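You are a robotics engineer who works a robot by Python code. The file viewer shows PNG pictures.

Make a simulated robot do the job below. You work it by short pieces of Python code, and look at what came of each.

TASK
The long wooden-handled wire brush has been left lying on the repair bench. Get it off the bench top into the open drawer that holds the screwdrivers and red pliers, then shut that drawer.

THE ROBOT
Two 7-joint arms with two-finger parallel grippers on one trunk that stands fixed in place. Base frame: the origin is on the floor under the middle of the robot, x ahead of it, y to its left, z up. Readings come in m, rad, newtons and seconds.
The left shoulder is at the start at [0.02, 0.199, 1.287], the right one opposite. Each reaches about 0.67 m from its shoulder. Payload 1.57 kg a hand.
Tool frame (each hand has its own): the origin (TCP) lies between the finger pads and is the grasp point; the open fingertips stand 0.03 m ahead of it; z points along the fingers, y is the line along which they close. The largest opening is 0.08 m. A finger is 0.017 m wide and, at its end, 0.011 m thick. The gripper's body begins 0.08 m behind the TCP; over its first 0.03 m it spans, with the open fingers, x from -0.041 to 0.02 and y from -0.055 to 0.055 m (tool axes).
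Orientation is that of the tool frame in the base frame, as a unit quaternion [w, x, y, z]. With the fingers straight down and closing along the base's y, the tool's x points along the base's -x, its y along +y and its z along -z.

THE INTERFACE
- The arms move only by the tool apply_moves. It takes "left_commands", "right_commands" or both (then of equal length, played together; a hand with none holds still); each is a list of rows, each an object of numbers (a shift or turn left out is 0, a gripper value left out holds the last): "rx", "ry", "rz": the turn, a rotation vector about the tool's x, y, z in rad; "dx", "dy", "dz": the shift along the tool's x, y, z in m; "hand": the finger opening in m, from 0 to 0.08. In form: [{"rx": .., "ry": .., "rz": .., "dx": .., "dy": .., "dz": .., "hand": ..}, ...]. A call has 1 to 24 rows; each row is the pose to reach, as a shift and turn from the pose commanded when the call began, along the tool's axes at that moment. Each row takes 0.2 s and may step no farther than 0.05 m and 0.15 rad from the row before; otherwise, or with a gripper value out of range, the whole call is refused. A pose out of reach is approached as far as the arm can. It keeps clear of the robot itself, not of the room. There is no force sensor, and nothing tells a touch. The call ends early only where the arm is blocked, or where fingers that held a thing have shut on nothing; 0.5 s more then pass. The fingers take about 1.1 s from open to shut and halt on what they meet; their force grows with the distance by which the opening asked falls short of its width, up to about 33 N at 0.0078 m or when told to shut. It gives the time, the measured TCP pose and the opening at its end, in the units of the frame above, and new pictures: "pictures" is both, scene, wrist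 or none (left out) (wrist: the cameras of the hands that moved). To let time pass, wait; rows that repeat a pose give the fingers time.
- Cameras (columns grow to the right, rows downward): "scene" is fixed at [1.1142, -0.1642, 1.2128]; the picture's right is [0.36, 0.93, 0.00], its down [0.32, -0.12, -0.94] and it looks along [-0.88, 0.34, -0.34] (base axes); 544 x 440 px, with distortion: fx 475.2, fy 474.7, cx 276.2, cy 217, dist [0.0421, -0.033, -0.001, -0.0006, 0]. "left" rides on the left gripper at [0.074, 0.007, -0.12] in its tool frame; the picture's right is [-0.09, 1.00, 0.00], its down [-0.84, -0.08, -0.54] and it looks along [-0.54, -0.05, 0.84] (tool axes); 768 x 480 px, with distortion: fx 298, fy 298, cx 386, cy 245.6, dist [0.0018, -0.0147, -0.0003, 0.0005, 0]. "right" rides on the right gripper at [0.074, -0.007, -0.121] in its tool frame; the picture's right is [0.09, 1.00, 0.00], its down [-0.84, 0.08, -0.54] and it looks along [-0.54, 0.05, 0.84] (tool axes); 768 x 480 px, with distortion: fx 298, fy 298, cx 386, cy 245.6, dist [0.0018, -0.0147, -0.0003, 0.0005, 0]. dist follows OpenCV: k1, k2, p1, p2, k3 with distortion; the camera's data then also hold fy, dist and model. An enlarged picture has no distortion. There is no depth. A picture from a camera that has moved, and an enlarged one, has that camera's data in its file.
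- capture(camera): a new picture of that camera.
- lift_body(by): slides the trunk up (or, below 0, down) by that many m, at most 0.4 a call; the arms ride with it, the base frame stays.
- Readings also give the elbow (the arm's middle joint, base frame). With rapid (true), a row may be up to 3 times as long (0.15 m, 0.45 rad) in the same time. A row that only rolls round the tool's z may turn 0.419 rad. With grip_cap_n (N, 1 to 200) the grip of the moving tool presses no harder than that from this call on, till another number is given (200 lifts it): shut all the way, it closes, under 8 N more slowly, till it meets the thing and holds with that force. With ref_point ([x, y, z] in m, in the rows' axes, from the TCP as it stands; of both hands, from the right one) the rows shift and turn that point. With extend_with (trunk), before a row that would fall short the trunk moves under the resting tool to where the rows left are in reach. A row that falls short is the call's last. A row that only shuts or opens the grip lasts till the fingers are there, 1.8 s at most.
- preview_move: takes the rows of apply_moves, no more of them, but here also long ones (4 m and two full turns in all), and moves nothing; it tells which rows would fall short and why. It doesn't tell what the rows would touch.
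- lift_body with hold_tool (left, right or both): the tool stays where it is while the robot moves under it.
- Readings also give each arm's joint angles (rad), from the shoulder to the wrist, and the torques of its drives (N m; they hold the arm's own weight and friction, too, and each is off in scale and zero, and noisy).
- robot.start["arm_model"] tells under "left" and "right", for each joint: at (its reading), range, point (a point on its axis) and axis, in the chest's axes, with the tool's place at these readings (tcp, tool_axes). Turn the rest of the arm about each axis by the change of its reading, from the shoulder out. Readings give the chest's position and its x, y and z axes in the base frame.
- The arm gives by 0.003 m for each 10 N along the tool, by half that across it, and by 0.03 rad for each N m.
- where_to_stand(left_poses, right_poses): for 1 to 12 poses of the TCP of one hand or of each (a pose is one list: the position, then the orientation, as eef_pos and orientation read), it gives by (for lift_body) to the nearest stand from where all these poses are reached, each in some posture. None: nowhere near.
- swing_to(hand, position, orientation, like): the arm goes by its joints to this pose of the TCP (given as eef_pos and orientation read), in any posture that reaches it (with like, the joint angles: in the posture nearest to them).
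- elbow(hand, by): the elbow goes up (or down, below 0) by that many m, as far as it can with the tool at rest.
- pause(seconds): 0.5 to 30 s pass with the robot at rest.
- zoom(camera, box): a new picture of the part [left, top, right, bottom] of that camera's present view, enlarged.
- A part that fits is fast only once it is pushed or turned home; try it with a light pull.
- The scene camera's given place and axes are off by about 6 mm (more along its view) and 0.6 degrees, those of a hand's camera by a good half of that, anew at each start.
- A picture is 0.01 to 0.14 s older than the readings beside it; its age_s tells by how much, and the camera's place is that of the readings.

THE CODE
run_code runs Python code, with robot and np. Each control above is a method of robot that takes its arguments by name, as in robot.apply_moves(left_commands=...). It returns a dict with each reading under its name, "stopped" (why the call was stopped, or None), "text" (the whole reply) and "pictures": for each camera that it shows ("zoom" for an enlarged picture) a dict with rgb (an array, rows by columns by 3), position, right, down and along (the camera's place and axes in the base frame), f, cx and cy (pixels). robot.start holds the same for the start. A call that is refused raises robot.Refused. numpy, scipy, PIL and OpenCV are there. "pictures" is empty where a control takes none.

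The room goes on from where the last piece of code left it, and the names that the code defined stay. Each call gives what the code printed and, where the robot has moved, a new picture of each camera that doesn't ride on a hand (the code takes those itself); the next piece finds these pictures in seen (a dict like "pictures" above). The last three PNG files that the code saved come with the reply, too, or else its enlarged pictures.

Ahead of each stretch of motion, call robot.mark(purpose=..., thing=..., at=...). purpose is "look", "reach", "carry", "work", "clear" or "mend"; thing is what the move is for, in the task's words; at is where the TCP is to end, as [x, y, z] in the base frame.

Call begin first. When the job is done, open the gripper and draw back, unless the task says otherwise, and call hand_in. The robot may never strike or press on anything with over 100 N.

Request:
begin()

```text
The code runs in /workdir/runs/start0.
t: 0.0
left_eef_pos: [0.2161, 0.3226, 1.1044]
left_orientation: [-0.001, -0.001, 1.0, 0.0]
left_finger_gap: 0.08
left_joint angles: [-0.19, 1.372, 0.436, 2.316, 1.59, -1.881, 0.688]
left_joint torques: [2.9, 6.11, 3.02, 0.98, -0.06, -0.02, 0.05]
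left_elbow: [0.0369, 0.4358, 1.2498]
right_eef_pos: [0.3484, 0.0137, 1.1373]
right_orientation: [0.001, -0.001, 1.0, -0.001]
right_finger_gap: 0.0799
right_joint angles: [1.604, 0.049, -1.36, 1.318, -1.592, 1.785, -1.871]
right_joint torques: [9.27, -1.91, 4.0, -0.05, -0.03, -0.07, 0.19]
right_elbow: [0.2602, -0.1874, 1.3006]
trunk travel left (down, up): [-0.662, 0.578]
chest position: [0.0, 0.0003, 1.2874]
chest axes: [[1.0, 0.0, 0.0], [0.0, 1.0, 0.0], [0.0, 0.0, 1.0]]
at 0 s; pictures: scene
```

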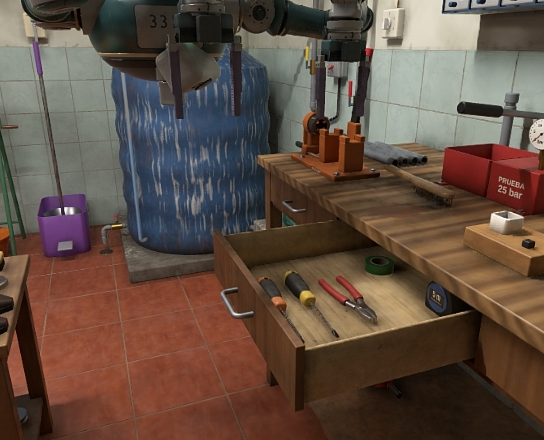

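```python
from PIL import Image
import json
print(robot.start.keys())
print(robot.start['arm_model'])
def save(p,name):
    Image.fromarray(np.asarray(p['rgb']).astype(np.uint8)).save(name)
P0={}
for c in ['scene','left','right']:
    r=robot.capture(camera=c)
    p=r['pictures'][c]; P0[c]=p
    print(c,{k:v for k,v in p.items() if k!='rgb'})
    save(p,f'{c}0.png')
im=Image.open('scene0.png'); im.resize((1088,880),Image.LANCZOS).save('scene0.png')
```

```text
dict_keys(['stopped', 'text', 't', 'left_eef_pos', 'left_orientation', 'left_finger_gap', 'left_joint angles', 'left_joint torques', 'left_elbow', 'right_eef_pos', 'right_orientation', 'right_finger_gap', 'right_joint angles', 'right_joint torques', 'right_elbow', 'trunk travel left (down, up)', 'chest position', 'chest axes', 'pictures', 'arm_model'])
{'left': {'at': [-0.18989, 1.37148, 0.43668, 2.31588, 1.58947, -1.88181, 0.68731], 'range': [[-1.15192, 2.96706], [-0.40143, 2.56563], [-2.56563, 2.56563], [0.03491, 2.51327], [-2.86234, 2.86234], [-2.00713, 2.00713], [-3.00197, 3.00197]], 'point': [[0.02, 0.1378, 0.0], [0.02, 0.1989, 0.0], [0.0173, 0.2693, -0.014], [0.0364, 0.4356, -0.0403], [0.105, 0.4134, -0.0183], [0.2156, 0.3228, 0.0275], [0.2156, 0.3228, -0.0275]], 'axis': [[0.0, -1.0, 0.0], [0.982, 0.0, -0.1887], [0.0374, -0.9802, 0.1945], [0.2476, -0.1795, -0.9521], [-0.737, 0.603, -0.3053], [-0.6334, -0.7738, 0.0008], [0.001, 0.0002, 1.0]], 'slides': [False, False, False, False, False, False, False], 'tcp': [0.2154, 0.3228, -0.1825], 'tool_axes': [[-1.0, -0.0013, 0.001], [-0.0013, 1.0, -0.0002], [-0.001, -0.0002, -1.0]]}, 'right': {'at': [1.60431, 0.04817, -1.35979, 1.31807, -1.59157, 1.78477, -1.87029], 'range': [[-1.15192, 2.96706], [-0.40143, 2.56563], [-2.56563, 2.56563], [0.03491, 2.51327], [-2.86234,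 2.86234], [-2.00713, 2.00713], [-3.00197, 3.00197]], 'point': [[0.02, -0.1378, 0.0], [0.02, -0.1989, 0.0], [0.0916, -0.2024, 0.0024], [0.2598, -0.1849, 0.0135], [0.3053, -0.1265, 0.028], [0.3486, 0.0137, 0.0599], [0.3486, 0.0137, 0.0049]], 'axis': [[0.0, -1.0, 0.0], [0.0334, 0.0, -0.9994], [0.9983, -0.0481, 0.0334], [-0.0428, -0.2093, 0.9769], [0.2884, 0.9336, 0.2126], [-0.9555, 0.2951, 0.0001], [0.0, 0.0003, -1.0]], 'slides': [False, False, False, False, False, False, False], 'tcp': [0.3486, 0.0137, -0.1501], 'tool_axes': [[-1.0, 0.0001, 0.0], [0.0001, 1.0, 0.0003], [0.0, 0.0003, -1.0]]}}
scene {'position': array([ 1.1142, -0.1642,  1.2128]), 'right': array([0.357 , 0.9341, 0.    ]), 'down': array([ 0.3165, -0.1209, -0.9409]), 'along': array([-0.8789,  0.3359, -0.3388]), 'f': 475.2, 'cx': 276.2, 'cy': 217.0, 'fy': 474.7, 'dist': array([ 0.0421, -0.033 , -0.001 , -0.0006,  0.    ]), 'model': 'radial', 'age_s': 0.024}
left {'position': array([0.1426, 0.3305, 1.224 ]), 'right': array([ 9.160e-02,  9.958e-01, -9.000e-04]), 'down': array([ 0.8383, -0.0766,  0.5399]), 'along': array([ 0.5375, -0.0502, -0.8417]), 'f': 298.0, 'cx': 386.0, 'cy': 245.6, 'fy': 298.0, 'dist': array([ 0.0018, -0.0147, -0.0003,  0.0005,  0.    ]), 'model': 'radial', 'age_s': 0.032}
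right {'position': array([0.2734, 0.0075, 1.2556]), 'right': array([-9.180e-02,  9.958e-01,  8.000e-04]), 'down': array([0.8365, 0.0767, 0.5425]), 'along': array([ 0.5402,  0.0505, -0.8401]), 'f': 298.0, 'cx': 386.0, 'cy': 245.6, 'fy': 298.0, 'dist': array([ 0.0018, -0.0147, -0.0003,  0.0005,  0.    ]), 'model': 'radial', 'age_s': 0.042}
at 0 s; pictures: left0.png, right0.png, scene0.png
```

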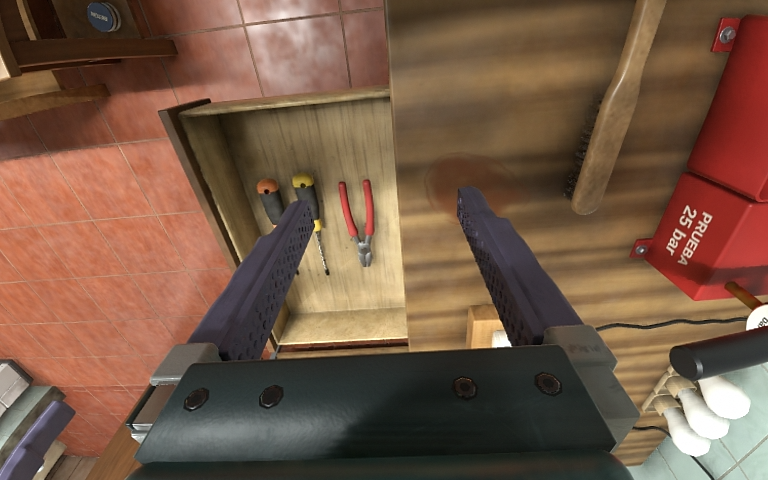

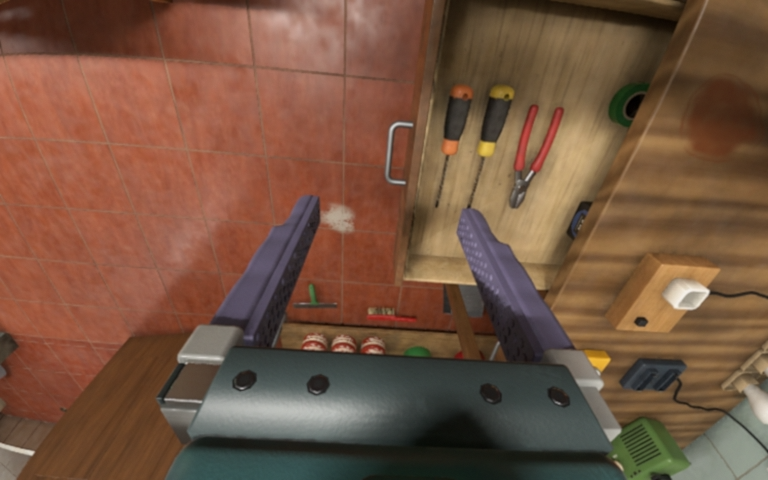

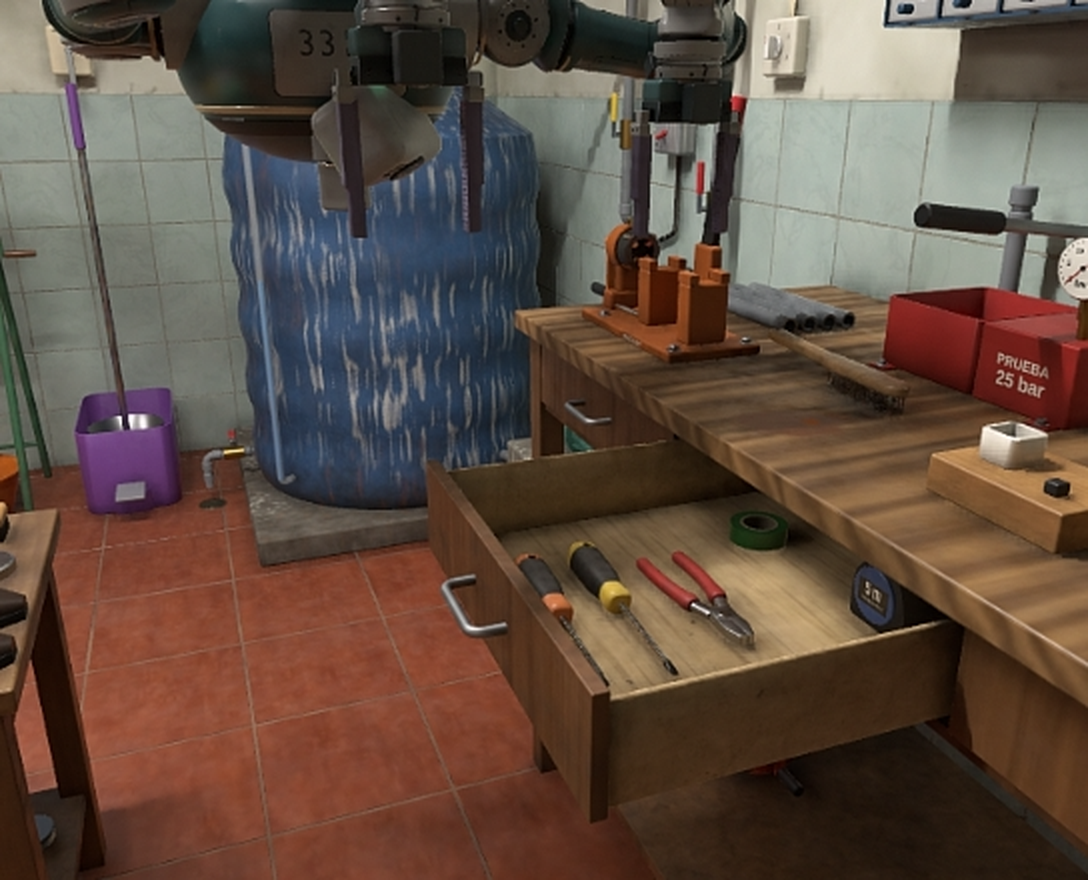

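```python
Z={}
def zoom(c,box,name):
    r=robot.zoom(camera=c,box=box); p=r['pictures']['zoom']; Z[name]=p; save(p,name+'.png'); print(name,p['rgb'].shape,{k:v for k,v in p.items() if k!='rgb'}); return p
zoom('scene',[365,135,475,225],'zb')
zoom('scene',[200,200,500,420],'zd')
zoom('left',[500,0,768,240],'zlb')
```

```text
zb (442, 544, 3) {'position': array([ 1.1142, -0.1642,  1.2128]), 'right': array([0.357 , 0.9341, 0.    ]), 'down': array([ 0.3165, -0.1209, -0.9409]), 'along': array([-0.8789,  0.3359, -0.3388]), 'f': 2336.2, 'cx': -431.9, 'cy': 402.1, 'age_s': 0.024}
zd (442, 544, 3) {'position': array([ 1.1142, -0.1642,  1.2128]), 'right': array([0.357 , 0.9341, 0.    ]), 'down': array([ 0.3165, -0.1209, -0.9409]), 'along': array([-0.8789,  0.3359, -0.3388]), 'f': 866.4, 'cx': 138.6, 'cy': 52.0, 'age_s': 0.024}
zlb (480, 768, 3) {'position': array([0.1426, 0.3305, 1.224 ]), 'right': array([ 9.160e-02,  9.958e-01, -9.000e-04]), 'down': array([ 0.8383, -0.0766,  0.5399]), 'along': array([ 0.5375, -0.0502, -0.8417]), 'f': 517.2, 'cx': -87.9, 'cy': 489.5, 'age_s': 0.032}
at 0 s; pictures: zb.png, zd.png, zlb.png
```

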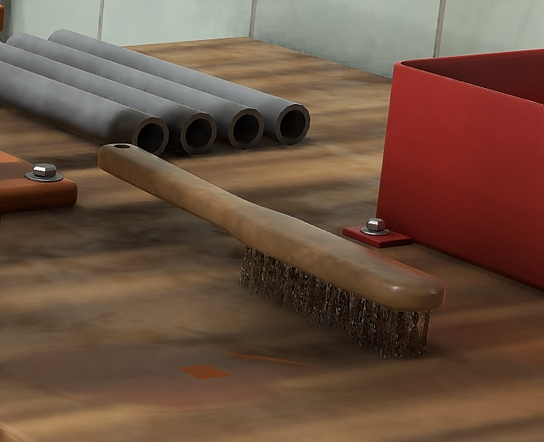

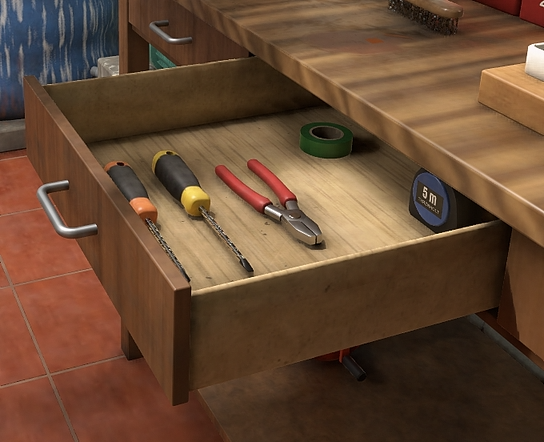

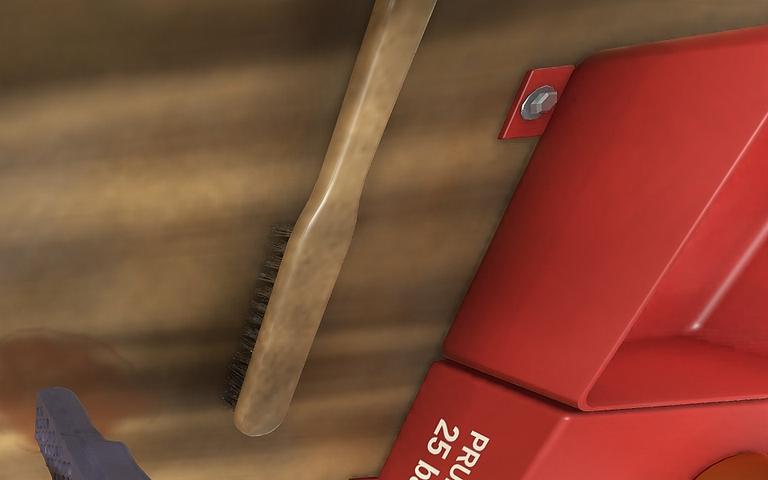

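```python
import cv2
from scipy.spatial.transform import Rotation as R
def ray(p,u,v):
    f=p['f']; fy=p.get('fy',f)
    if p.get('dist') is not None:
        K=np.array([[f,0,p['cx']],[0,fy,p['cy']],[0,0,1.]])
        x,y=cv2.undistortPoints(np.array([[[u,v]]],float),K,np.array(p['dist'],float))[0,0]
    else: x=(u-p['cx'])/f; y=(v-p['cy'])/fy
    d=np.array(p['along'])+x*np.array(p['right'])+y*np.array(p['down'])
    return np.array(p['position']),d/np.linalg.norm(d)
def tri(*obs):
    A=np.zeros((3,3));b=np.zeros(3);rs=[]
    for p,u,v in obs:
        o,d=ray(p,u,v);M=np.eye(3)-np.outer(d,d);A+=M;b+=M@o;rs.append((o,M))
    X=np.linalg.solve(A,b)
    return X.round(4),[round(float(np.linalg.norm(M@(X-o))),4) for o,M in rs]
def onz(p,u,v,z):
    o,d=ray(p,u,v); return (o+d*(z-o[2])/d[2]).round(4)
def proj(p,X):
    d=np.array(X)-p['position']; c=np.array([d@p['right'],d@p['down'],d@p['along']])
    f=p['f']; fy=p.get('fy',f)
    K=np.array([[f,0,p['cx']],[0,fy,p['cy']],[0,0,1.]])
    dist=np.array(p['dist'],float) if p.get('dist') is not None else np.zeros(5)
    return cv2.projectPoints(c[None],np.zeros(3),np.zeros(3),K,dist)[0][0,0]
S,L,Rr=P0['scene'],P0['left'],P0['right']
zb,zd,zlb=Z['zb'],Z['zd'],Z['zlb']
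print('bolt',tri((zb,375,222),(zlb,545,98)))
print('brush head tip',tri((zb,425,292),(zlb,258,430)))
print('plier tip',tri((zd,320,243),(L,366,266),(Rr,513,207)))
print('yellow sd tip',tri((zd,252,271),(L,328,275),(Rr,469,207)))
print('plier handle L',tri((zd,219,168),(L,342,183),(Rr,534,106)))
print('plier handle R',tri((zd,251,162),(L,366,181),(Rr,560,109)))
print('front top near',tri((zd,180,290),(Rr,399,281)))
print('front top far',tri((zd,30,76),(L,164,110)))
zoom('left',[130,60,430,360],'zld')
zoom('right',[340,0,720,320],'zrd')
zoom('scene',[200,220,320,340],'zh')
```

```text
bolt (array([0.1466, 0.6646, 0.8827]), [0.0003, 0.0003])
brush head tip (array([0.3189, 0.5496, 0.906 ]), [0.0005, 0.0005])
plier tip (array([0.4907, 0.2622, 0.7508]), [0.002, 0.004, 0.0028])
yellow sd tip (array([0.5035, 0.1821, 0.7475]), [0.0023, 0.004, 0.0042])
plier handle L (array([0.3174, 0.2406, 0.7515]), [0.0015, 0.0025, 0.0034])
plier handle R (array([0.3175, 0.2815, 0.7522]), [0.0014, 0.0027, 0.0037])
front top near (array([0.6193, 0.0608, 0.8318]), [0.0031, 0.0031])
front top far (array([0.1724, 0.0582, 0.8367]), [0.0007, 0.0007])
zld (480, 768, 3) {'position': array([0.1426, 0.3305, 1.224 ]), 'right': array([ 9.160e-02,  9.958e-01, -9.000e-04]), 'down': array([ 0.8383, -0.0766,  0.5399]), 'along': array([ 0.5375, -0.0502, -0.8417]), 'f': 469.4, 'cx': 554.8, 'cy': 297.5, 'age_s': 0.032}
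zrd (480, 768, 3) {'position': array([0.2734, 0.0075, 1.2556]), 'right': array([-9.180e-02,  9.958e-01,  8.000e-04]), 'down': array([0.8365, 0.0767, 0.5425]), 'along': array([ 0.5402,  0.0505, -0.8401]), 'f': 421.6, 'cx': 163.8, 'cy': 371.7, 'age_s': 0.042}
zh (442, 544, 3) {'position': array([ 1.1142, -0.1642,  1.2128]), 'right': array([0.357 , 0.9341, 0.    ]), 'down': array([ 0.3165, -0.1209, -0.9409]), 'along': array([-0.8789,  0.3359, -0.3388]), 'f': 1749.8, 'cx': 331.3, 'cy': -11.1, 'age_s': 0.024}
at 0 s; pictures: zld.png, zrd.png, zh.png
```

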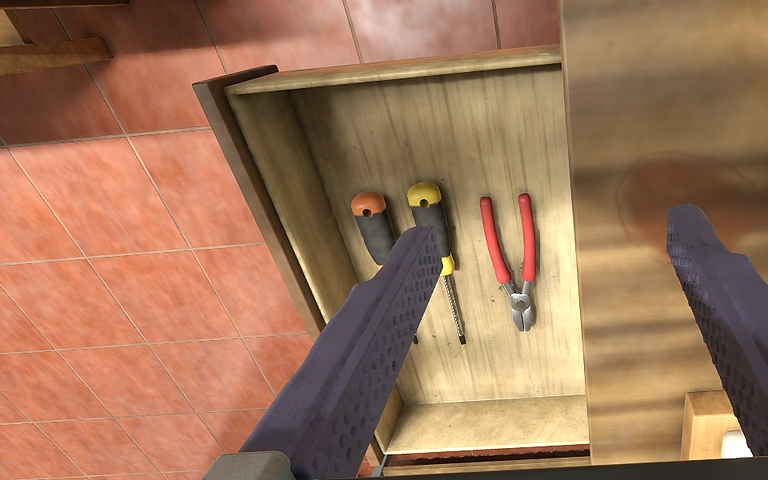

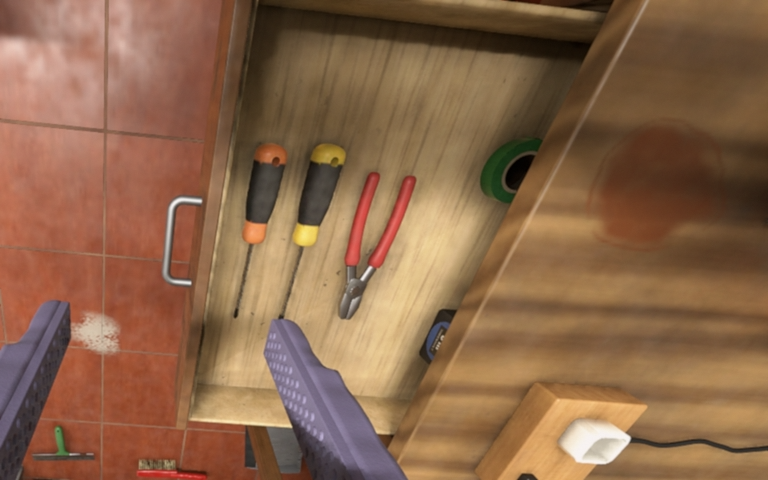

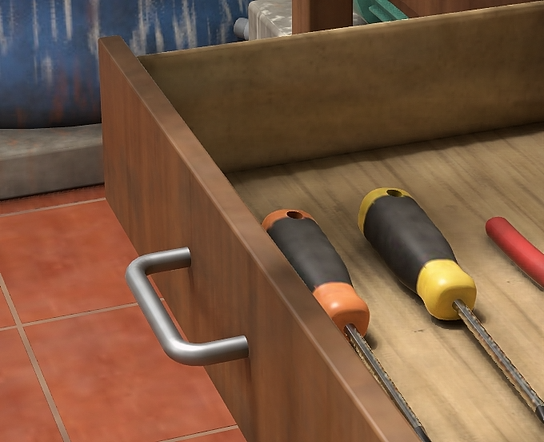

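```python
zld,zrd,zh=Z['zld'],Z['zrd'],Z['zh']
print('handle post far',tri((zh,188,257),(zrd,201,201)))
print('handle post near',tri((zh,245,346),(zrd,190,283)))
print('handle corner far',tri((zh,135,270),(zrd,173,204)))
print('handle corner near',tri((zh,180,351),(zrd,167,278)))
print('front outer top far',tri((zh,99,39),(zld,193,84)))
print('front inner top far',tri((zh,120,36),(zld,208,82)))
print('side top far',tri((zh,139,56),(zld,228,89)))
print('block corner',tri((S,466,226.5),(zld,685,393),(zrd,535,383)))
print('stain',onz(zb,205,372,0.87),onz(L,470,185,0.87),onz(Rr,718,117,0.87))
for z in (0.86,0.865,0.87,0.875,0.88):
    print(z,'bench edge', onz(zld,561,20,z),onz(zld,590,440,z),'| R',onz(zrd,645,3,z),onz(zrd,398,460,z),'| S',onz(S,258,156,z),onz(S,543,333,z))
zf=0.742
print('tape roll',onz(zd,326,145,zf+0.0),onz(zd,326,131,zf+0.02),onz(zd,301,146,zf),onz(zrd,481,182,zf))
print('tape measure',onz(zd,409,211,zf),onz(zd,437,232,zf),onz(zrd,420,352,zf),onz(zrd,440,311,zf))
print('floor far', onz(zld,292,92,zf),onz(zld,560,66,zf), onz(zh,228,172,zf),onz(zh,540,122,zf))
print('floor near', onz(zld,404,404,zf),onz(zld,584,395,zf), onz(zrd,198,384,zf))
print('brush handle end',[onz(zb,117,148,z) for z in (0.90,0.906,0.912,0.92)])
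for z in (0.906,0.912):
  print('brush L', onz(zlb,258,434,z),onz(zlb,330,215,z),onz(zlb,408,2,z))
zoom('scene',[380,155,460,220],'zb2')
zoom('left',[560,70,700,220],'zlb2')
zoom('left',[570,0,730,110],'zlb3')
```

```text
handle post far (array([0.358 , 0.0514, 0.788 ]), [0.0036, 0.0036])
handle post near (array([0.4482, 0.0514, 0.788 ]), [0.0033, 0.0033])
handle corner far (array([0.3635, 0.0225, 0.789 ]), [0.0035, 0.0035])
handle corner near (array([0.444 , 0.023 , 0.7892]), [0.0045, 0.0045])
front outer top far (array([0.1728, 0.0505, 0.8368]), [0.0009, 0.0009])
front inner top far (array([0.1726, 0.063 , 0.837 ]), [0.0006, 0.0006])
side top far (array([0.1801, 0.0707, 0.8268]), [0.0008, 0.0008])
block corner (array([0.4857, 0.4296, 0.8937]), [0.0163, 0.0089, 0.01])
stain [0.2898 0.4571 0.87  ] [0.2888 0.422  0.87  ] [0.296  0.4212 0.87  ]
0.86 bench edge [0.1561 0.3331 0.86  ] [0.5716 0.3312 0.86  ] | R [0.1842 0.3448 0.86  ] [0.6354 0.3452 0.86  ] | S [-0.3958  0.3466  0.86  ] [0.7385 0.35   0.86  ]
0.865 bench edge [0.1559 0.333  0.865 ] [0.5657 0.3311 0.865 ] | R [0.1854 0.3405 0.865 ] [0.6308 0.3409 0.865 ] | S [-0.3744  0.3394  0.865 ] [0.7438 0.3427 0.865 ]
0.87 bench edge [0.1558 0.333  0.87  ] [0.5598 0.3311 0.87  ] | R [0.1865 0.3363 0.87  ] [0.6263 0.3366 0.87  ] | S [-0.353   0.3321  0.87  ] [0.7491 0.3354 0.87  ]
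0.875 bench edge [0.1556 0.333  0.875 ] [0.5539 0.3311 0.875 ] | R [0.1876 0.332  0.875 ] [0.6217 0.3324 0.875 ] | S [-0.3316  0.3249  0.875 ] [0.7545 0.3281 0.875 ]
0.88 bench edge [0.1554 0.3329 0.88  ] [0.548  0.3311 0.88  ] | R [0.1887 0.3277 0.88  ] [0.6171 0.3281 0.88  ] | S [-0.3102  0.3177  0.88  ] [0.7598 0.3208 0.88  ]
tape roll [0.2924 0.3978 0.742 ] [0.2937 0.3952 0.762 ] [0.2838 0.3675 0.742 ] [0.3183 0.3702 0.742 ]
tape measure [0.4612 0.3929 0.742 ] [0.506  0.3932 0.742 ] [0.5378 0.3947 0.742 ] [0.4747 0.3947 0.742 ]
floor far [0.1959 0.0737 0.742 ] [0.197  0.3299 0.742 ] [0.1808 0.1245 0.742 ] [0.1823 0.3384 0.742 ]
floor near [0.6108 0.0707 0.742 ] [0.6165 0.3277 0.742 ] [0.6206 0.0907 0.742 ]
brush handle end [array([0.017 , 0.5879, 0.9   ]), array([0.038 , 0.5734, 0.906 ]), array([0.0591, 0.559 , 0.912 ]), array([0.0871, 0.5398, 0.92  ])]
brush L [0.3223 0.5509 0.906 ] [0.1895 0.5544 0.906 ] [0.1038 0.5603 0.906 ]
brush L [0.3189 0.5468 0.912 ] [0.1886 0.5502 0.912 ] [0.1045 0.556  0.912 ]
zb2 (442, 544, 3) {'position': array([ 1.1142, -0.1642,  1.2128]), 'right': array([0.357 , 0.9341, 0.    ]), 'down': array([ 0.3165, -0.1209, -0.9409]), 'along': array([-0.8789,  0.3359, -0.3388]), 'f': 3229.4, 'cx': -701.5, 'cy': 420.6, 'age_s': 0.024}
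zlb2 (480, 768, 3) {'position': array([0.1426, 0.3305, 1.224 ]), 'right': array([ 9.160e-02,  9.958e-01, -9.000e-04]), 'down': array([ 0.8383, -0.0766,  0.5399]), 'along': array([ 0.5375, -0.0502, -0.8417]), 'f': 920.2, 'cx': -384.7, 'cy': 558.9, 'age_s': 0.032}
zlb3 (480, 768, 3) {'position': array([0.1426, 0.3305, 1.224 ]), 'right': array([ 9.160e-02,  9.958e-01, -9.000e-04]), 'down': array([ 0.8383, -0.0766,  0.5399]), 'along': array([ 0.5375, -0.0502, -0.8417]), 'f': 1106.7, 'cx': -648.2, 'cy': 984.7, 'age_s': 0.032}
at 0 s; pictures: zb2.png, zlb2.png, zlb3.png
```

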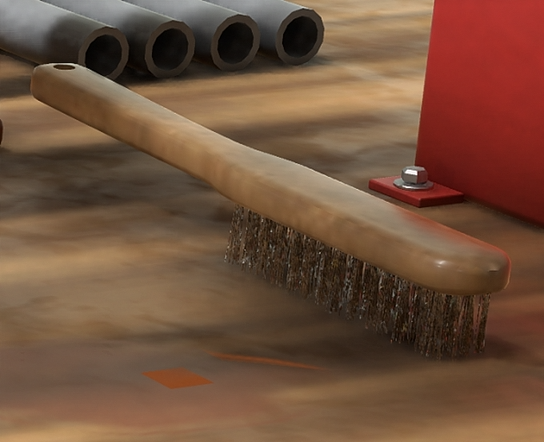

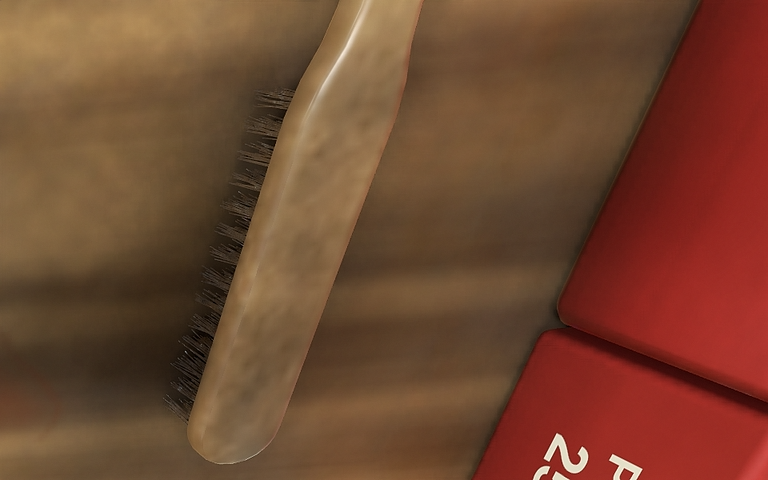

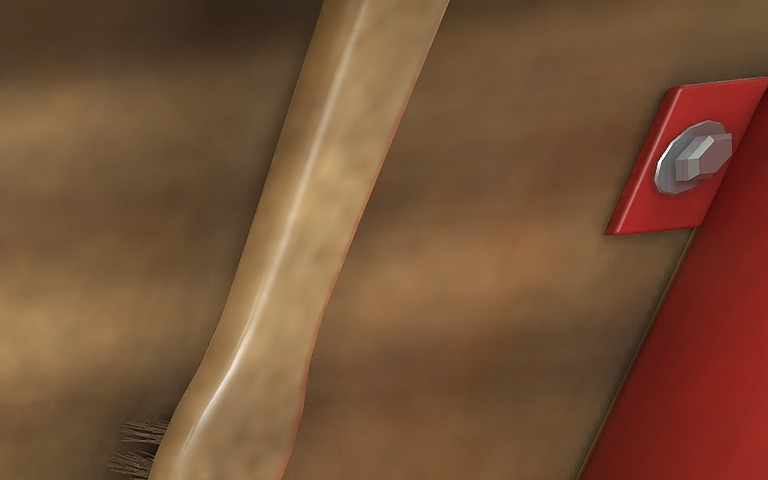

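```python
print('pump handle end',tri((S,461,107),(L,682,361)))
print('other drawer handle',[onz(S,u,v,0.789) for u,v in [(292,202),(305,210),(284,203),(293,210)]])
def ony(p,u,v,y):
    o,d=ray(p,u,v); return (o+d*(y-o[1])/d[1]).round(4)
def onx(p,u,v,x):
    o,d=ray(p,u,v); return (o+d*(x-o[0])/d[0]).round(4)
zb2,zlb2,zlb3=Z['zb2'],Z['zlb2'],Z['zlb3']
print('bristle rear bottom',tri((zb2,226,261),(zlb2,257,93)))
print('bristle rear top',tri((zb2,236,205),(zlb2,294,90)))
print('bristle front bottom',tri((zb2,432,358),(zlb2,165,402)))
print('plate corner',tri((zb2,369,181),(zlb3,673,88)),tri((zb2,420,201),(zlb3,613,234)))
zoom('scene',[245,140,375,245],'z1')
zoom('scene',[434,270,544,380],'z2')
```

```text
pump handle end (array([0.3417, 0.5226, 1.0951]), [0.0016, 0.0016])
other drawer handle [array([-0.0884,  0.3442,  0.789 ]), array([-0.01  ,  0.3501,  0.789 ]), array([-0.088 ,  0.3192,  0.789 ]), array([-0.0218,  0.3193,  0.789 ])]
bristle rear bottom (array([0.1975, 0.5431, 0.8749]), [0.001, 0.001])
bristle rear top (array([0.1954, 0.5448, 0.8941]), [0.0007, 0.0007])
bristle front bottom (array([0.3111, 0.5397, 0.8739]), [0.0002, 0.0002])
plate corner (array([0.1336, 0.6552, 0.8768]), [0.0008, 0.0008]) (array([0.1632, 0.6556, 0.8768]), [0.001, 0.001])
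z1 (442, 544, 3) {'position': array([ 1.1142, -0.1642,  1.2128]), 'right': array([0.357 , 0.9341, 0.    ]), 'down': array([ 0.3165, -0.1209, -0.9409]), 'along': array([-0.8789,  0.3359, -0.3388]), 'f': 1991.6, 'cx': 130.5, 'cy': 323.3, 'age_s': 0.024}
z2 (442, 544, 3) {'position': array([ 1.1142, -0.1642,  1.2128]), 'right': array([0.357 , 0.9341, 0.    ]), 'down': array([ 0.3165, -0.1209, -0.9409]), 'along': array([-0.8789,  0.3359, -0.3388]), 'f': 1916.6, 'cx': -565.8, 'cy': -212.6, 'age_s': 0.024}
at 0 s; pictures: z1.png, z2.png
```

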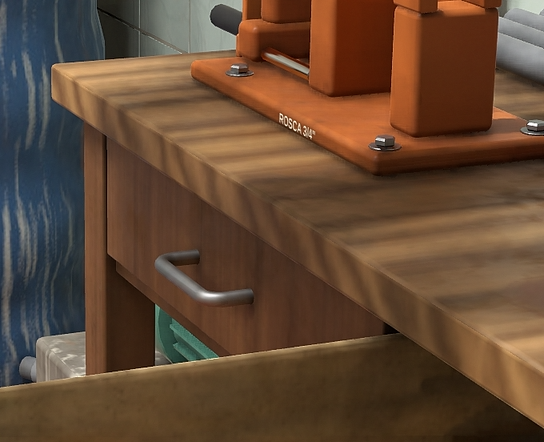

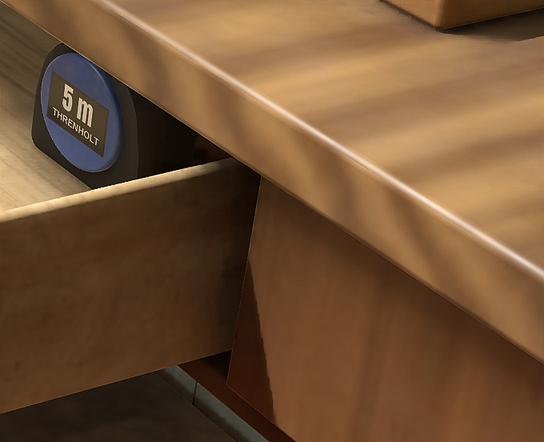

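```python
z1,z2=Z['z1'],Z['z2']
print('bench top/bottom edge',ony(z2,330,143,0.334),ony(z2,300,199,0.334),ony(z1,53,67,0.334),ony(z1,53,99,0.334))
print('apron',onx(z2,260,178,0.625),onx(z2,227,383,0.625))
print('other handle',onz(z1,198,257,0.789),onz(z1,251,296,0.789))
print('this handle',onz(zh,188,257,0.789),onz(zh,245,346,0.789))
print('brush top edges', [onz(zlb2,u,v,0.908) for u,v in [(403,90),(345,250),(280,425)]], [onz(zlb2,u,v,0.897) for u,v in [(286,112),(241,250),(190,420)]])
print('handle edges', [onz(zlb3,u,v,0.908) for u,v in [(447,2),(330,300)]], [onz(zlb3,u,v,0.897) for u,v in [(323,2),(228,300)]])
def q2R(q): return R.from_quat([q[1],q[2],q[3],q[0]])
def R2q(r): x,y,z,w=r.as_quat(); return [float(w),float(x),float(y),float(z)]
DOWN=R.from_matrix(np.diag([-1.,1,-1]))
def ori(yaw=0,tx=0,ty=0): # yaw about z, then tilt about base x, then base y (deg)
    return R.from_euler('y',ty,degrees=True)*R.from_euler('x',tx,degrees=True)*R.from_euler('z',yaw,degrees=True)*DOWN
cmd={'left':(np.array(robot.start['left_eef_pos']),q2R(robot.start['left_orientation'])),'right':(np.array(robot.start['right_eef_pos']),q2R(robot.start['right_orientation']))}
def rows(hand,poses,base=None):
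    p0,r0=base or cmd[hand]; out=[]
    for t in poses:
        p,r=t[0],t[1]
        d=r0.inv().apply(np.array(p)-p0); v=(r0.inv()*r).as_rotvec()
        row=dict(dx=float(d[0]),dy=float(d[1]),dz=float(d[2]),rx=float(v[0]),ry=float(v[1]),rz=float(v[2]))
        if len(t)>2 and t[2] is not None: row['hand']=float(t[2])
        out.append(row)
    return out
for sgn in (1,-1):
    yy=0.26 if sgn>0 else 0.2
    ps=[([0.213,0.552,0.99],ori(-3)),([0.213,0.552,0.913],ori(-3)),([0.213,0.53,0.96],ori(-3)),([0.23,0.33,0.96],ori(45*sgn)),([0.245,yy-0.06,0.93],ori(90*sgn)),([0.245,yy-0.05,0.85],ori(90*sgn,-15)),([0.245,yy,0.85],ori(90*sgn,-15)),([0.245,yy,0.785],ori(90*sgn)),([0.245,yy-0.03,0.9],ori(90*sgn)),([0.3,0.0,0.9],ori(90*sgn,0,-20)),([0.4,-0.01,0.8],ori(90*sgn,0,-35)),([0.4,0.3,0.8],ori(90*sgn,20,-35))]
    r=robot.preview_move(left_commands=rows('left',ps)); print(sgn,r['text'])
```

```text
bench top/bottom edge [0.6803 0.334  0.8718] [0.672  0.334  0.8446] [-0.3617  0.334   0.8686] [-0.3628  0.334   0.8424]
apron [0.625  0.3644 0.8199] [0.625  0.3651 0.7249]
other handle [-0.095  0.348  0.789] [-0.0063  0.3482  0.789 ]
this handle [0.3599 0.0472 0.789 ] [0.45   0.0475 0.789 ]
brush top edges [array([0.196 , 0.5684, 0.908 ]), array([0.2441, 0.5667, 0.908 ]), array([0.3079, 0.5639, 0.908 ])] [array([0.201 , 0.5415, 0.897 ]), array([0.2443, 0.539 , 0.897 ]), array([0.3083, 0.537 , 0.897 ])]
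handle edges [array([0.1148, 0.5703, 0.908 ]), array([0.1694, 0.5662, 0.908 ])] [array([0.1113, 0.5511, 0.897 ]), array([0.168 , 0.5489, 0.897 ])]
1 every row is in reach
-1 every row is in reach
at 0 s; pictures: scene
```

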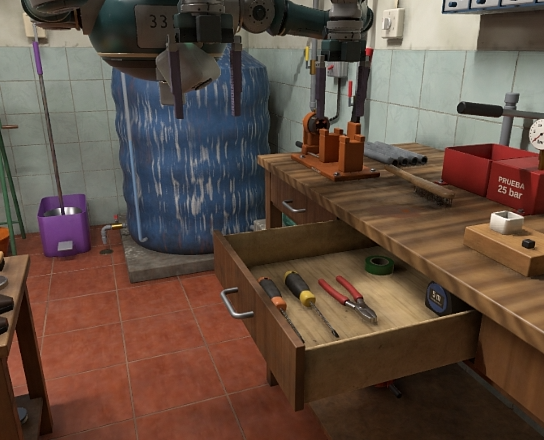

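```python
from scipy.interpolate import PchipInterpolator, CubicSpline
def path(hand,wps,n,ease=0.6,h0=None,base=None):
    p0,r0=base or cmd[hand]
    P=np.array([p0]+[w[0] for w in wps],float)
    V=np.array([np.zeros(3)]+[(w[1]*r0.inv()).as_rotvec() for w in wps])
    seg=np.maximum(np.linalg.norm(np.diff(P,axis=0),axis=1),0.25*np.linalg.norm(np.diff(V,axis=0),axis=1))
    s=np.r_[0,np.cumsum(seg)]/seg.sum()
    t=np.arange(1,n+1)/n; u=t-ease*np.sin(2*np.pi*t)/(2*np.pi)
    fp=PchipInterpolator(s,P); fv=PchipInterpolator(s,V)
    H=None
    if h0 is not None: H=np.interp(u,s,[h0]+[w[2] for w in wps])
    return [(fp(x),R.from_rotvec(fv(x))*r0,None if H is None else H[i]) for i,x in enumerate(u)]
def go(hand,poses,**kw):
    r=robot.apply_moves(**{hand+'_commands':rows(hand,poses)},**kw)
    cmd[hand]=(np.array(poses[-1][0],float),poses[-1][1])
    print('stopped',r['stopped']); 
    for k in ['t',hand+'_eef_pos',hand+'_orientation',hand+'_finger_gap',hand+'_joint angles',hand+'_joint torques',hand+'_elbow','chest position','right_eef_pos']: print(k,r[k])
    print('err',(np.array(r[hand+'_eef_pos'])-cmd[hand][0]).round(4),(q2R(r[hand+'_orientation'])*cmd[hand][1].inv()).as_rotvec().round(3))
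    return r
ps=path('left',[([0.214,0.47,1.06],ori(-2),0.07),([0.213,0.554,0.975],ori(-3),0.06)],10,h0=0.08)
print(robot.preview_move(left_commands=rows('left',ps))['text'])
robot.mark(purpose='reach',thing='wooden-handled wire brush',at=[0.213,0.554,0.913])
r=go('left',ps,pictures='wrist'); L1=r['pictures']['left']; save(L1,'l1.png')
```

```text
every row is in reach
stopped None
t 2.5
left_eef_pos [0.2115, 0.5553, 0.9747]
left_orientation [-0.002, 0.028, 1.0, -0.003]
left_finger_gap 0.0611
left_joint angles [-0.737, 1.644, 0.131, 1.115, 1.923, -1.066, -0.571]
left_joint torques [3.84, 6.99, 2.98, -0.68, -0.14, 0.05, 0.01]
left_elbow [0.0549, 0.4357, 1.2846]
chest position [0.0001, 0.0003, 1.2874]
right_eef_pos [0.3484, 0.0138, 1.1374]
err [-0.0015  0.0013 -0.0003] [-0.006  0.004 -0.004]
at 2 s; pictures: scene, l1.png
```

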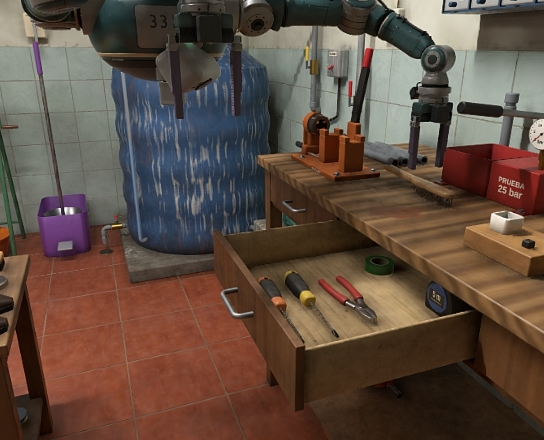

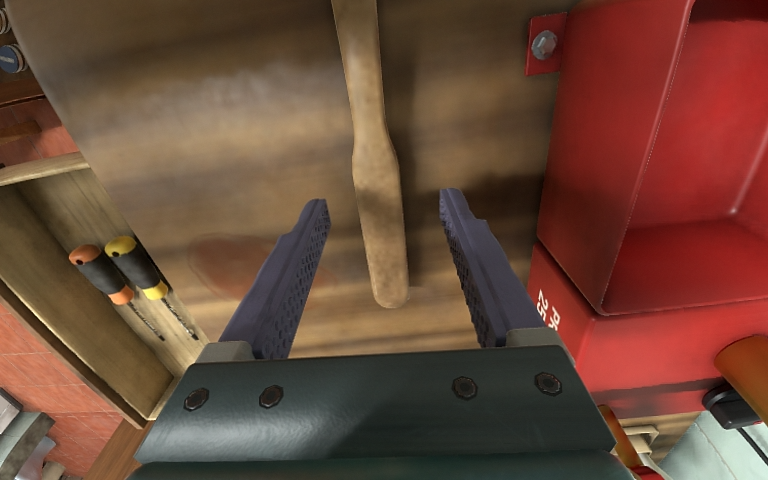

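```python
print('tip',tri((L1,392,308),(zlb2,226,463)))
print('plate',tri((L1,531,19),(zlb3,673,88)),tri((L1,528,74),(zlb3,613,234)))
for a,b in [((332,2),(377,2)),((349,100),(383,100)),((352,170),(398,166)),((372,285),(408,283))]:
    A=onz(L1,*a,0.905);B=onz(L1,*b,0.905);print((A+B)/2,np.linalg.norm(A-B))
print('end',onz(L1,392,308,0.907), ony(zb2,45,68,0.563))
```

```text
tip (array([0.3193, 0.5449, 0.9117]), [0.0008, 0.0008])
plate (array([0.1341, 0.6495, 0.8839]), [0.0001, 0.0001]) (array([0.1626, 0.6508, 0.8832]), [0.0006, 0.0006])
[0.1151 0.5535 0.905 ] 0.022458851261807668
[0.1597 0.5512 0.905 ] 0.01960102038160256
[0.1998 0.5497 0.905 ] 0.030042636369000668
[0.29765 0.54585 0.905  ] 0.029774149861918762
end [0.3229 0.5441 0.907 ] [0.0448 0.563  0.909 ]
at 2 s; pictures: none, as the robot has not moved
```

```python
pm=np.array(r['left_eef_pos']); rm=q2R(r['left_orientation'])
zt=zoom('left',[290,150,490,275],'zt')
from PIL import ImageDraw
im=Image.open('zt.png'); d=ImageDraw.Draw(im)
for sy in (-1,1):
    for x in (-0.0085,0.0085):
        for z in (0.03,0.0):
            u,v=proj(zt,pm+rm.apply([x,sy*0.0305,z])); d.ellipse([u-3,v-3,u+3,v+3],fill='yellow')
im.save('zt.png')
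```

```text
zt (480, 768, 3) {'position': array([0.1395, 0.5668, 1.0946]), 'right': array([ 0.1455,  0.9894, -0.0051]), 'down': array([ 0.8327, -0.1197,  0.5407]), 'along': array([ 0.5344, -0.0829, -0.8412]), 'f': 1144.0, 'cx': 368.7, 'cy': 367.1, 'age_s': 0.03}
at 2 s; pictures: zt.png
```

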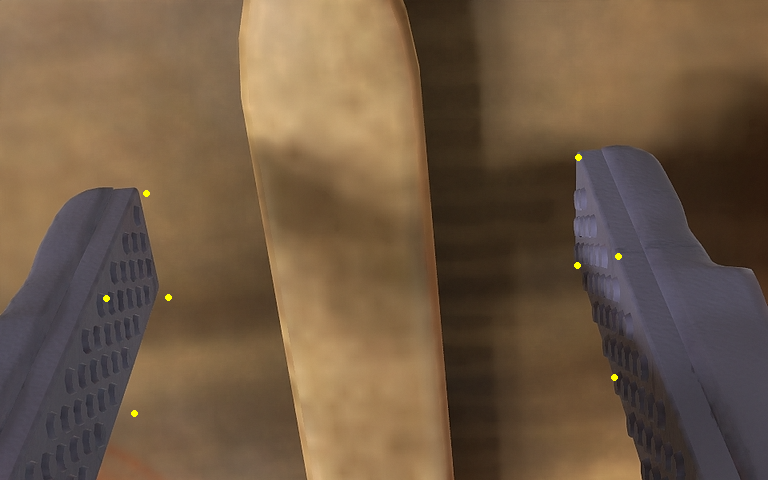

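```python
G=[0.214,0.549,0.915]
ps=path('left',[(G,ori(-2.3),0.055)],4,h0=0.06)
ps=ps+[(ps[-1][0],ps[-1][1],0.0)]
robot.mark(purpose='reach',thing='wooden-handled wire brush',at=G)
r=go('left',ps,pictures='wrist'); L2=r['pictures']['left']; save(L2,'l2.png'); rg=r
zg=zoom('scene',[370,130,480,220],'zg')
```

```text
stopped None
t 3.7
left_eef_pos [0.2133, 0.551, 0.9393]
left_orientation [-0.001, 0.023, 1.0, 0.001]
left_finger_gap 0.0548
left_joint angles [-1.162, 1.857, 0.096, 1.049, 2.419, -0.789, -0.74]
left_joint torques [4.25, 3.61, 1.52, -1.62, -0.19, 0.0, 0.1]
left_elbow [0.0958, 0.4275, 1.2905]
chest position [0.0, 0.0003, 1.2873]
right_eef_pos [0.3484, 0.0137, 1.1374]
err [-0.0007  0.002   0.0243] [ 0.002  0.002 -0.006]
zg (442, 544, 3) {'position': array([ 1.1142, -0.1642,  1.2128]), 'right': array([0.357 , 0.9341, 0.    ]), 'down': array([ 0.3165, -0.1209, -0.9409]), 'along': array([-0.8789,  0.3359, -0.3388]), 'f': 2334.1, 'cx': -455.5, 'cy': 426.4, 'age_s': 0.031}
at 4 s; pictures: scene, l2.png, zg.png
```

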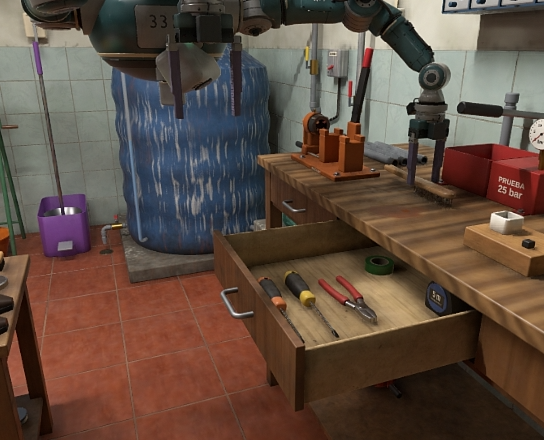

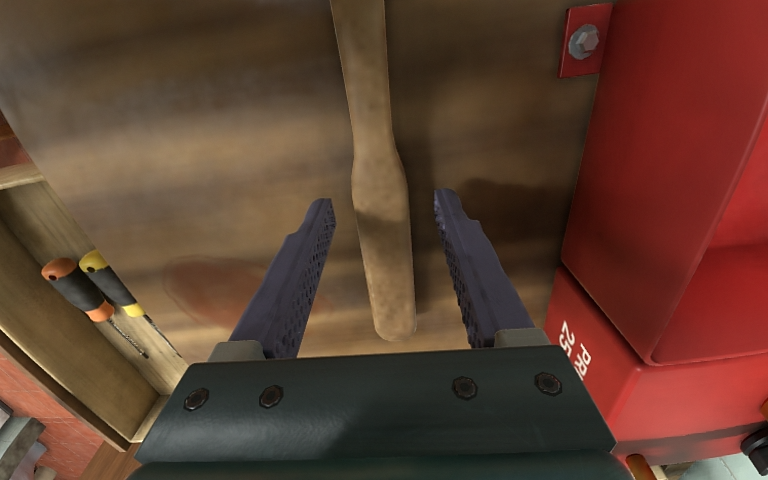

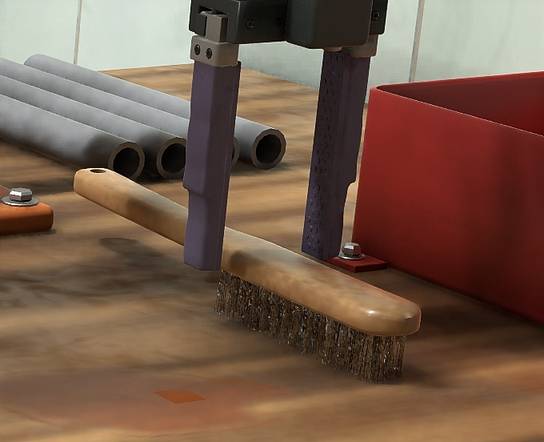

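```python
print(rg['text'])
print(robot.preview_move(left_commands=[dict(dz=0.0)])['text'])
print(robot.preview_move(left_commands=[dict(dz=0.006),dict(dz=0.012),dict(dz=0.018),dict(dz=0.024)])['text'])
w=robot.where_to_stand(left_poses=[G+R2q(ori(-2.3))]); print(w['text'])
```

```text
t: 3.7
left_eef_pos: [0.2133, 0.551, 0.9393]
left_orientation: [-0.001, 0.023, 1.0, 0.001]
left_finger_gap: 0.0548
left_joint angles: [-1.162, 1.857, 0.096, 1.049, 2.419, -0.789, -0.74]
left_joint torques: [4.25, 3.61, 1.52, -1.62, -0.19, 0.0, 0.1]
left_elbow: [0.0958, 0.4275, 1.2905]
left hand out of reach, approached as far as the arm can: row 3 (row 3: joint 1 at its end (1 is at the shoulder); short by 0.015 m and 0.0 rad)
right_eef_pos: [0.3484, 0.0137, 1.1374]
right_orientation: [0.001, -0.001, 1.0, -0.001]
right_finger_gap: 0.0799
right_joint angles: [1.604, 0.049, -1.36, 1.318, -1.592, 1.785, -1.871]
right_joint torques: [9.26, -1.77, 4.04, -0.08, -0.04, -0.06, 0.18]
right_elbow: [0.2602, -0.1874, 1.3006]
left joints allow a turn about the tool's z of: [2.269, -3.84]
trunk travel left (down, up): [-0.662, 0.578]
chest position: [0.0, 0.0003, 1.2873]
chest axes: [[1.0, 0.0, 0.0], [0.0, 1.0, 0.0], [0.0, 0.0, 1.0]]
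every row is in reach
left hand would fall short: row 1, 2, 3, 4 (row 1: joint 1 at its end (1 is at the shoulder); short by 0.004 m and 0.0 rad; another posture of the arm reaches the last pose; with extend_with the robot looks for a place from which the rows are in reach)
by: -0.1
at 4 s; pictures: scene
```

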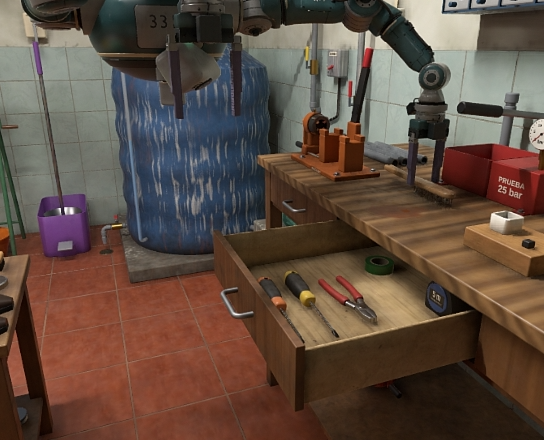

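```python
for a,b in [((330,2),(384,2)),((351,185),(407,181)),((372,315),(415,312))]:
    A=onz(L2,*a,0.907);B=onz(L2,*b,0.907);print((A+B)/2,np.linalg.norm(A-B))
robot.mark(purpose='reach',thing='wooden-handled wire brush',at=[0.2133,0.551,0.915])
r=robot.lift_body(by=-0.024); print(r['text'])
if abs(r['left_eef_pos'][2]-0.915)<0.005 and abs(r['left_eef_pos'][1]-0.550)<0.003:
    r=robot.apply_moves(left_commands=[dict(hand=0.0)],pictures='wrist'); print(r['text'])
    L3=r['pictures']['left']; save(L3,'l3.png'); rg=r
zg=zoom('scene',[370,130,480,220],'zg')
```

```text
[0.12115 0.55275 0.907  ] 0.021524404753674363
[0.197   0.55005 0.907  ] 0.02996681497923988
[0.29395 0.54565 0.907  ] 0.030527692346458128
t: 4.7
left_eef_pos: [0.2132, 0.5531, 0.9156]
left_orientation: [-0.001, 0.023, 1.0, 0.0]
left_finger_gap: 0.0548
left_joint angles: [-1.161, 1.85, 0.105, 1.045, 2.407, -0.796, -0.737]
left_joint torques: [3.78, 4.46, 1.77, -1.27, -0.01, 0.1, 0.01]
left_elbow: [0.0931, 0.4272, 1.2662]
right_eef_pos: [0.3477, 0.0134, 1.114]
right_orientation: [0.001, -0.001, 1.0, -0.001]
right_finger_gap: 0.0799
right_joint angles: [1.604, 0.047, -1.356, 1.318, -1.593, 1.787, -1.871]
right_joint torques: [8.8, -1.89, 3.83, 0.01, -0.09, -0.12, 0.19]
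right_elbow: [0.2562, -0.1851, 1.2753]
trunk travel left (down, up): [-0.638, 0.602]
chest position: [0.0005, 0.0005, 1.2627]
chest axes: [[1.0, 0.0, 0.0], [0.0, 1.0, 0.0], [0.0, 0.0, 1.0]]
zg (442, 544, 3) {'position': array([ 1.1142, -0.1642,  1.2128]), 'right': array([0.357 , 0.9341, 0.    ]), 'down': array([ 0.3165, -0.1209, -0.9409]), 'along': array([-0.8789,  0.3359, -0.3388]), 'f': 2334.1, 'cx': -455.5, 'cy': 426.4, 'age_s': 0.047}
at 5 s; pictures: scene, zg.png
```

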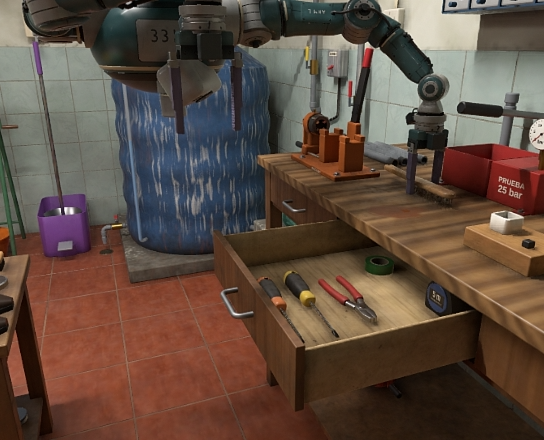

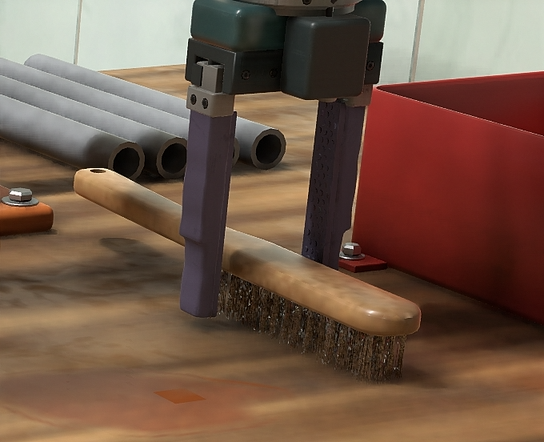

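```python
rw=[dict(dy=-0.0025,hand=0.045),dict(dy=-0.0025,hand=0.0)]
t=robot.preview_move(left_commands=rw)['text']; print(t)
if 'every row' not in t: rw=[dict(hand=0.0)]
r=robot.apply_moves(left_commands=rw,pictures='wrist'); print(r['text'])
L3=r['pictures']['left']; save(L3,'l3.png'); rg=r
zg=zoom('scene',[370,130,480,220],'zg')
```

```text
every row is in reach
t: 6.1
left_eef_pos: [0.2138, 0.5488, 0.9165]
left_orientation: [0.002, 0.024, 1.0, 0.001]
left_finger_gap: 0.0292
left_joint angles: [-1.126, 1.843, 0.082, 1.072, 2.386, -0.787, -0.719]
left_joint torques: [3.79, 4.55, 1.57, -1.5, -0.04, -0.02, 0.03]
left_elbow: [0.0923, 0.4283, 1.2686]
right_eef_pos: [0.3477, 0.0133, 1.1136]
right_orientation: [0.001, -0.001, 1.0, -0.001]
right_finger_gap: 0.0799
right_joint angles: [1.602, 0.047, -1.356, 1.318, -1.593, 1.787, -1.871]
right_joint torques: [9.32, -2.01, 4.1, -0.03, -0.04, -0.05, 0.2]
right_elbow: [0.2606, -0.1831, 1.2748]
left joints allow a turn about the tool's z of: [2.269, -3.84]
trunk travel left (down, up): [-0.638, 0.602]
chest position: [0.0005, 0.0005, 1.2629]
chest axes: [[1.0, 0.0, 0.0], [0.0, 1.0, 0.0], [0.0, 0.0, 1.0]]
zg (442, 544, 3) {'position': array([ 1.1142, -0.1642,  1.2128]), 'right': array([0.357 , 0.9341, 0.    ]), 'down': array([ 0.3165, -0.1209, -0.9409]), 'along': array([-0.8789,  0.3359, -0.3388]), 'f': 2334.1, 'cx': -455.5, 'cy': 426.4, 'age_s': 0.03}
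at 6 s; pictures: scene, l3.png, zg.png
```

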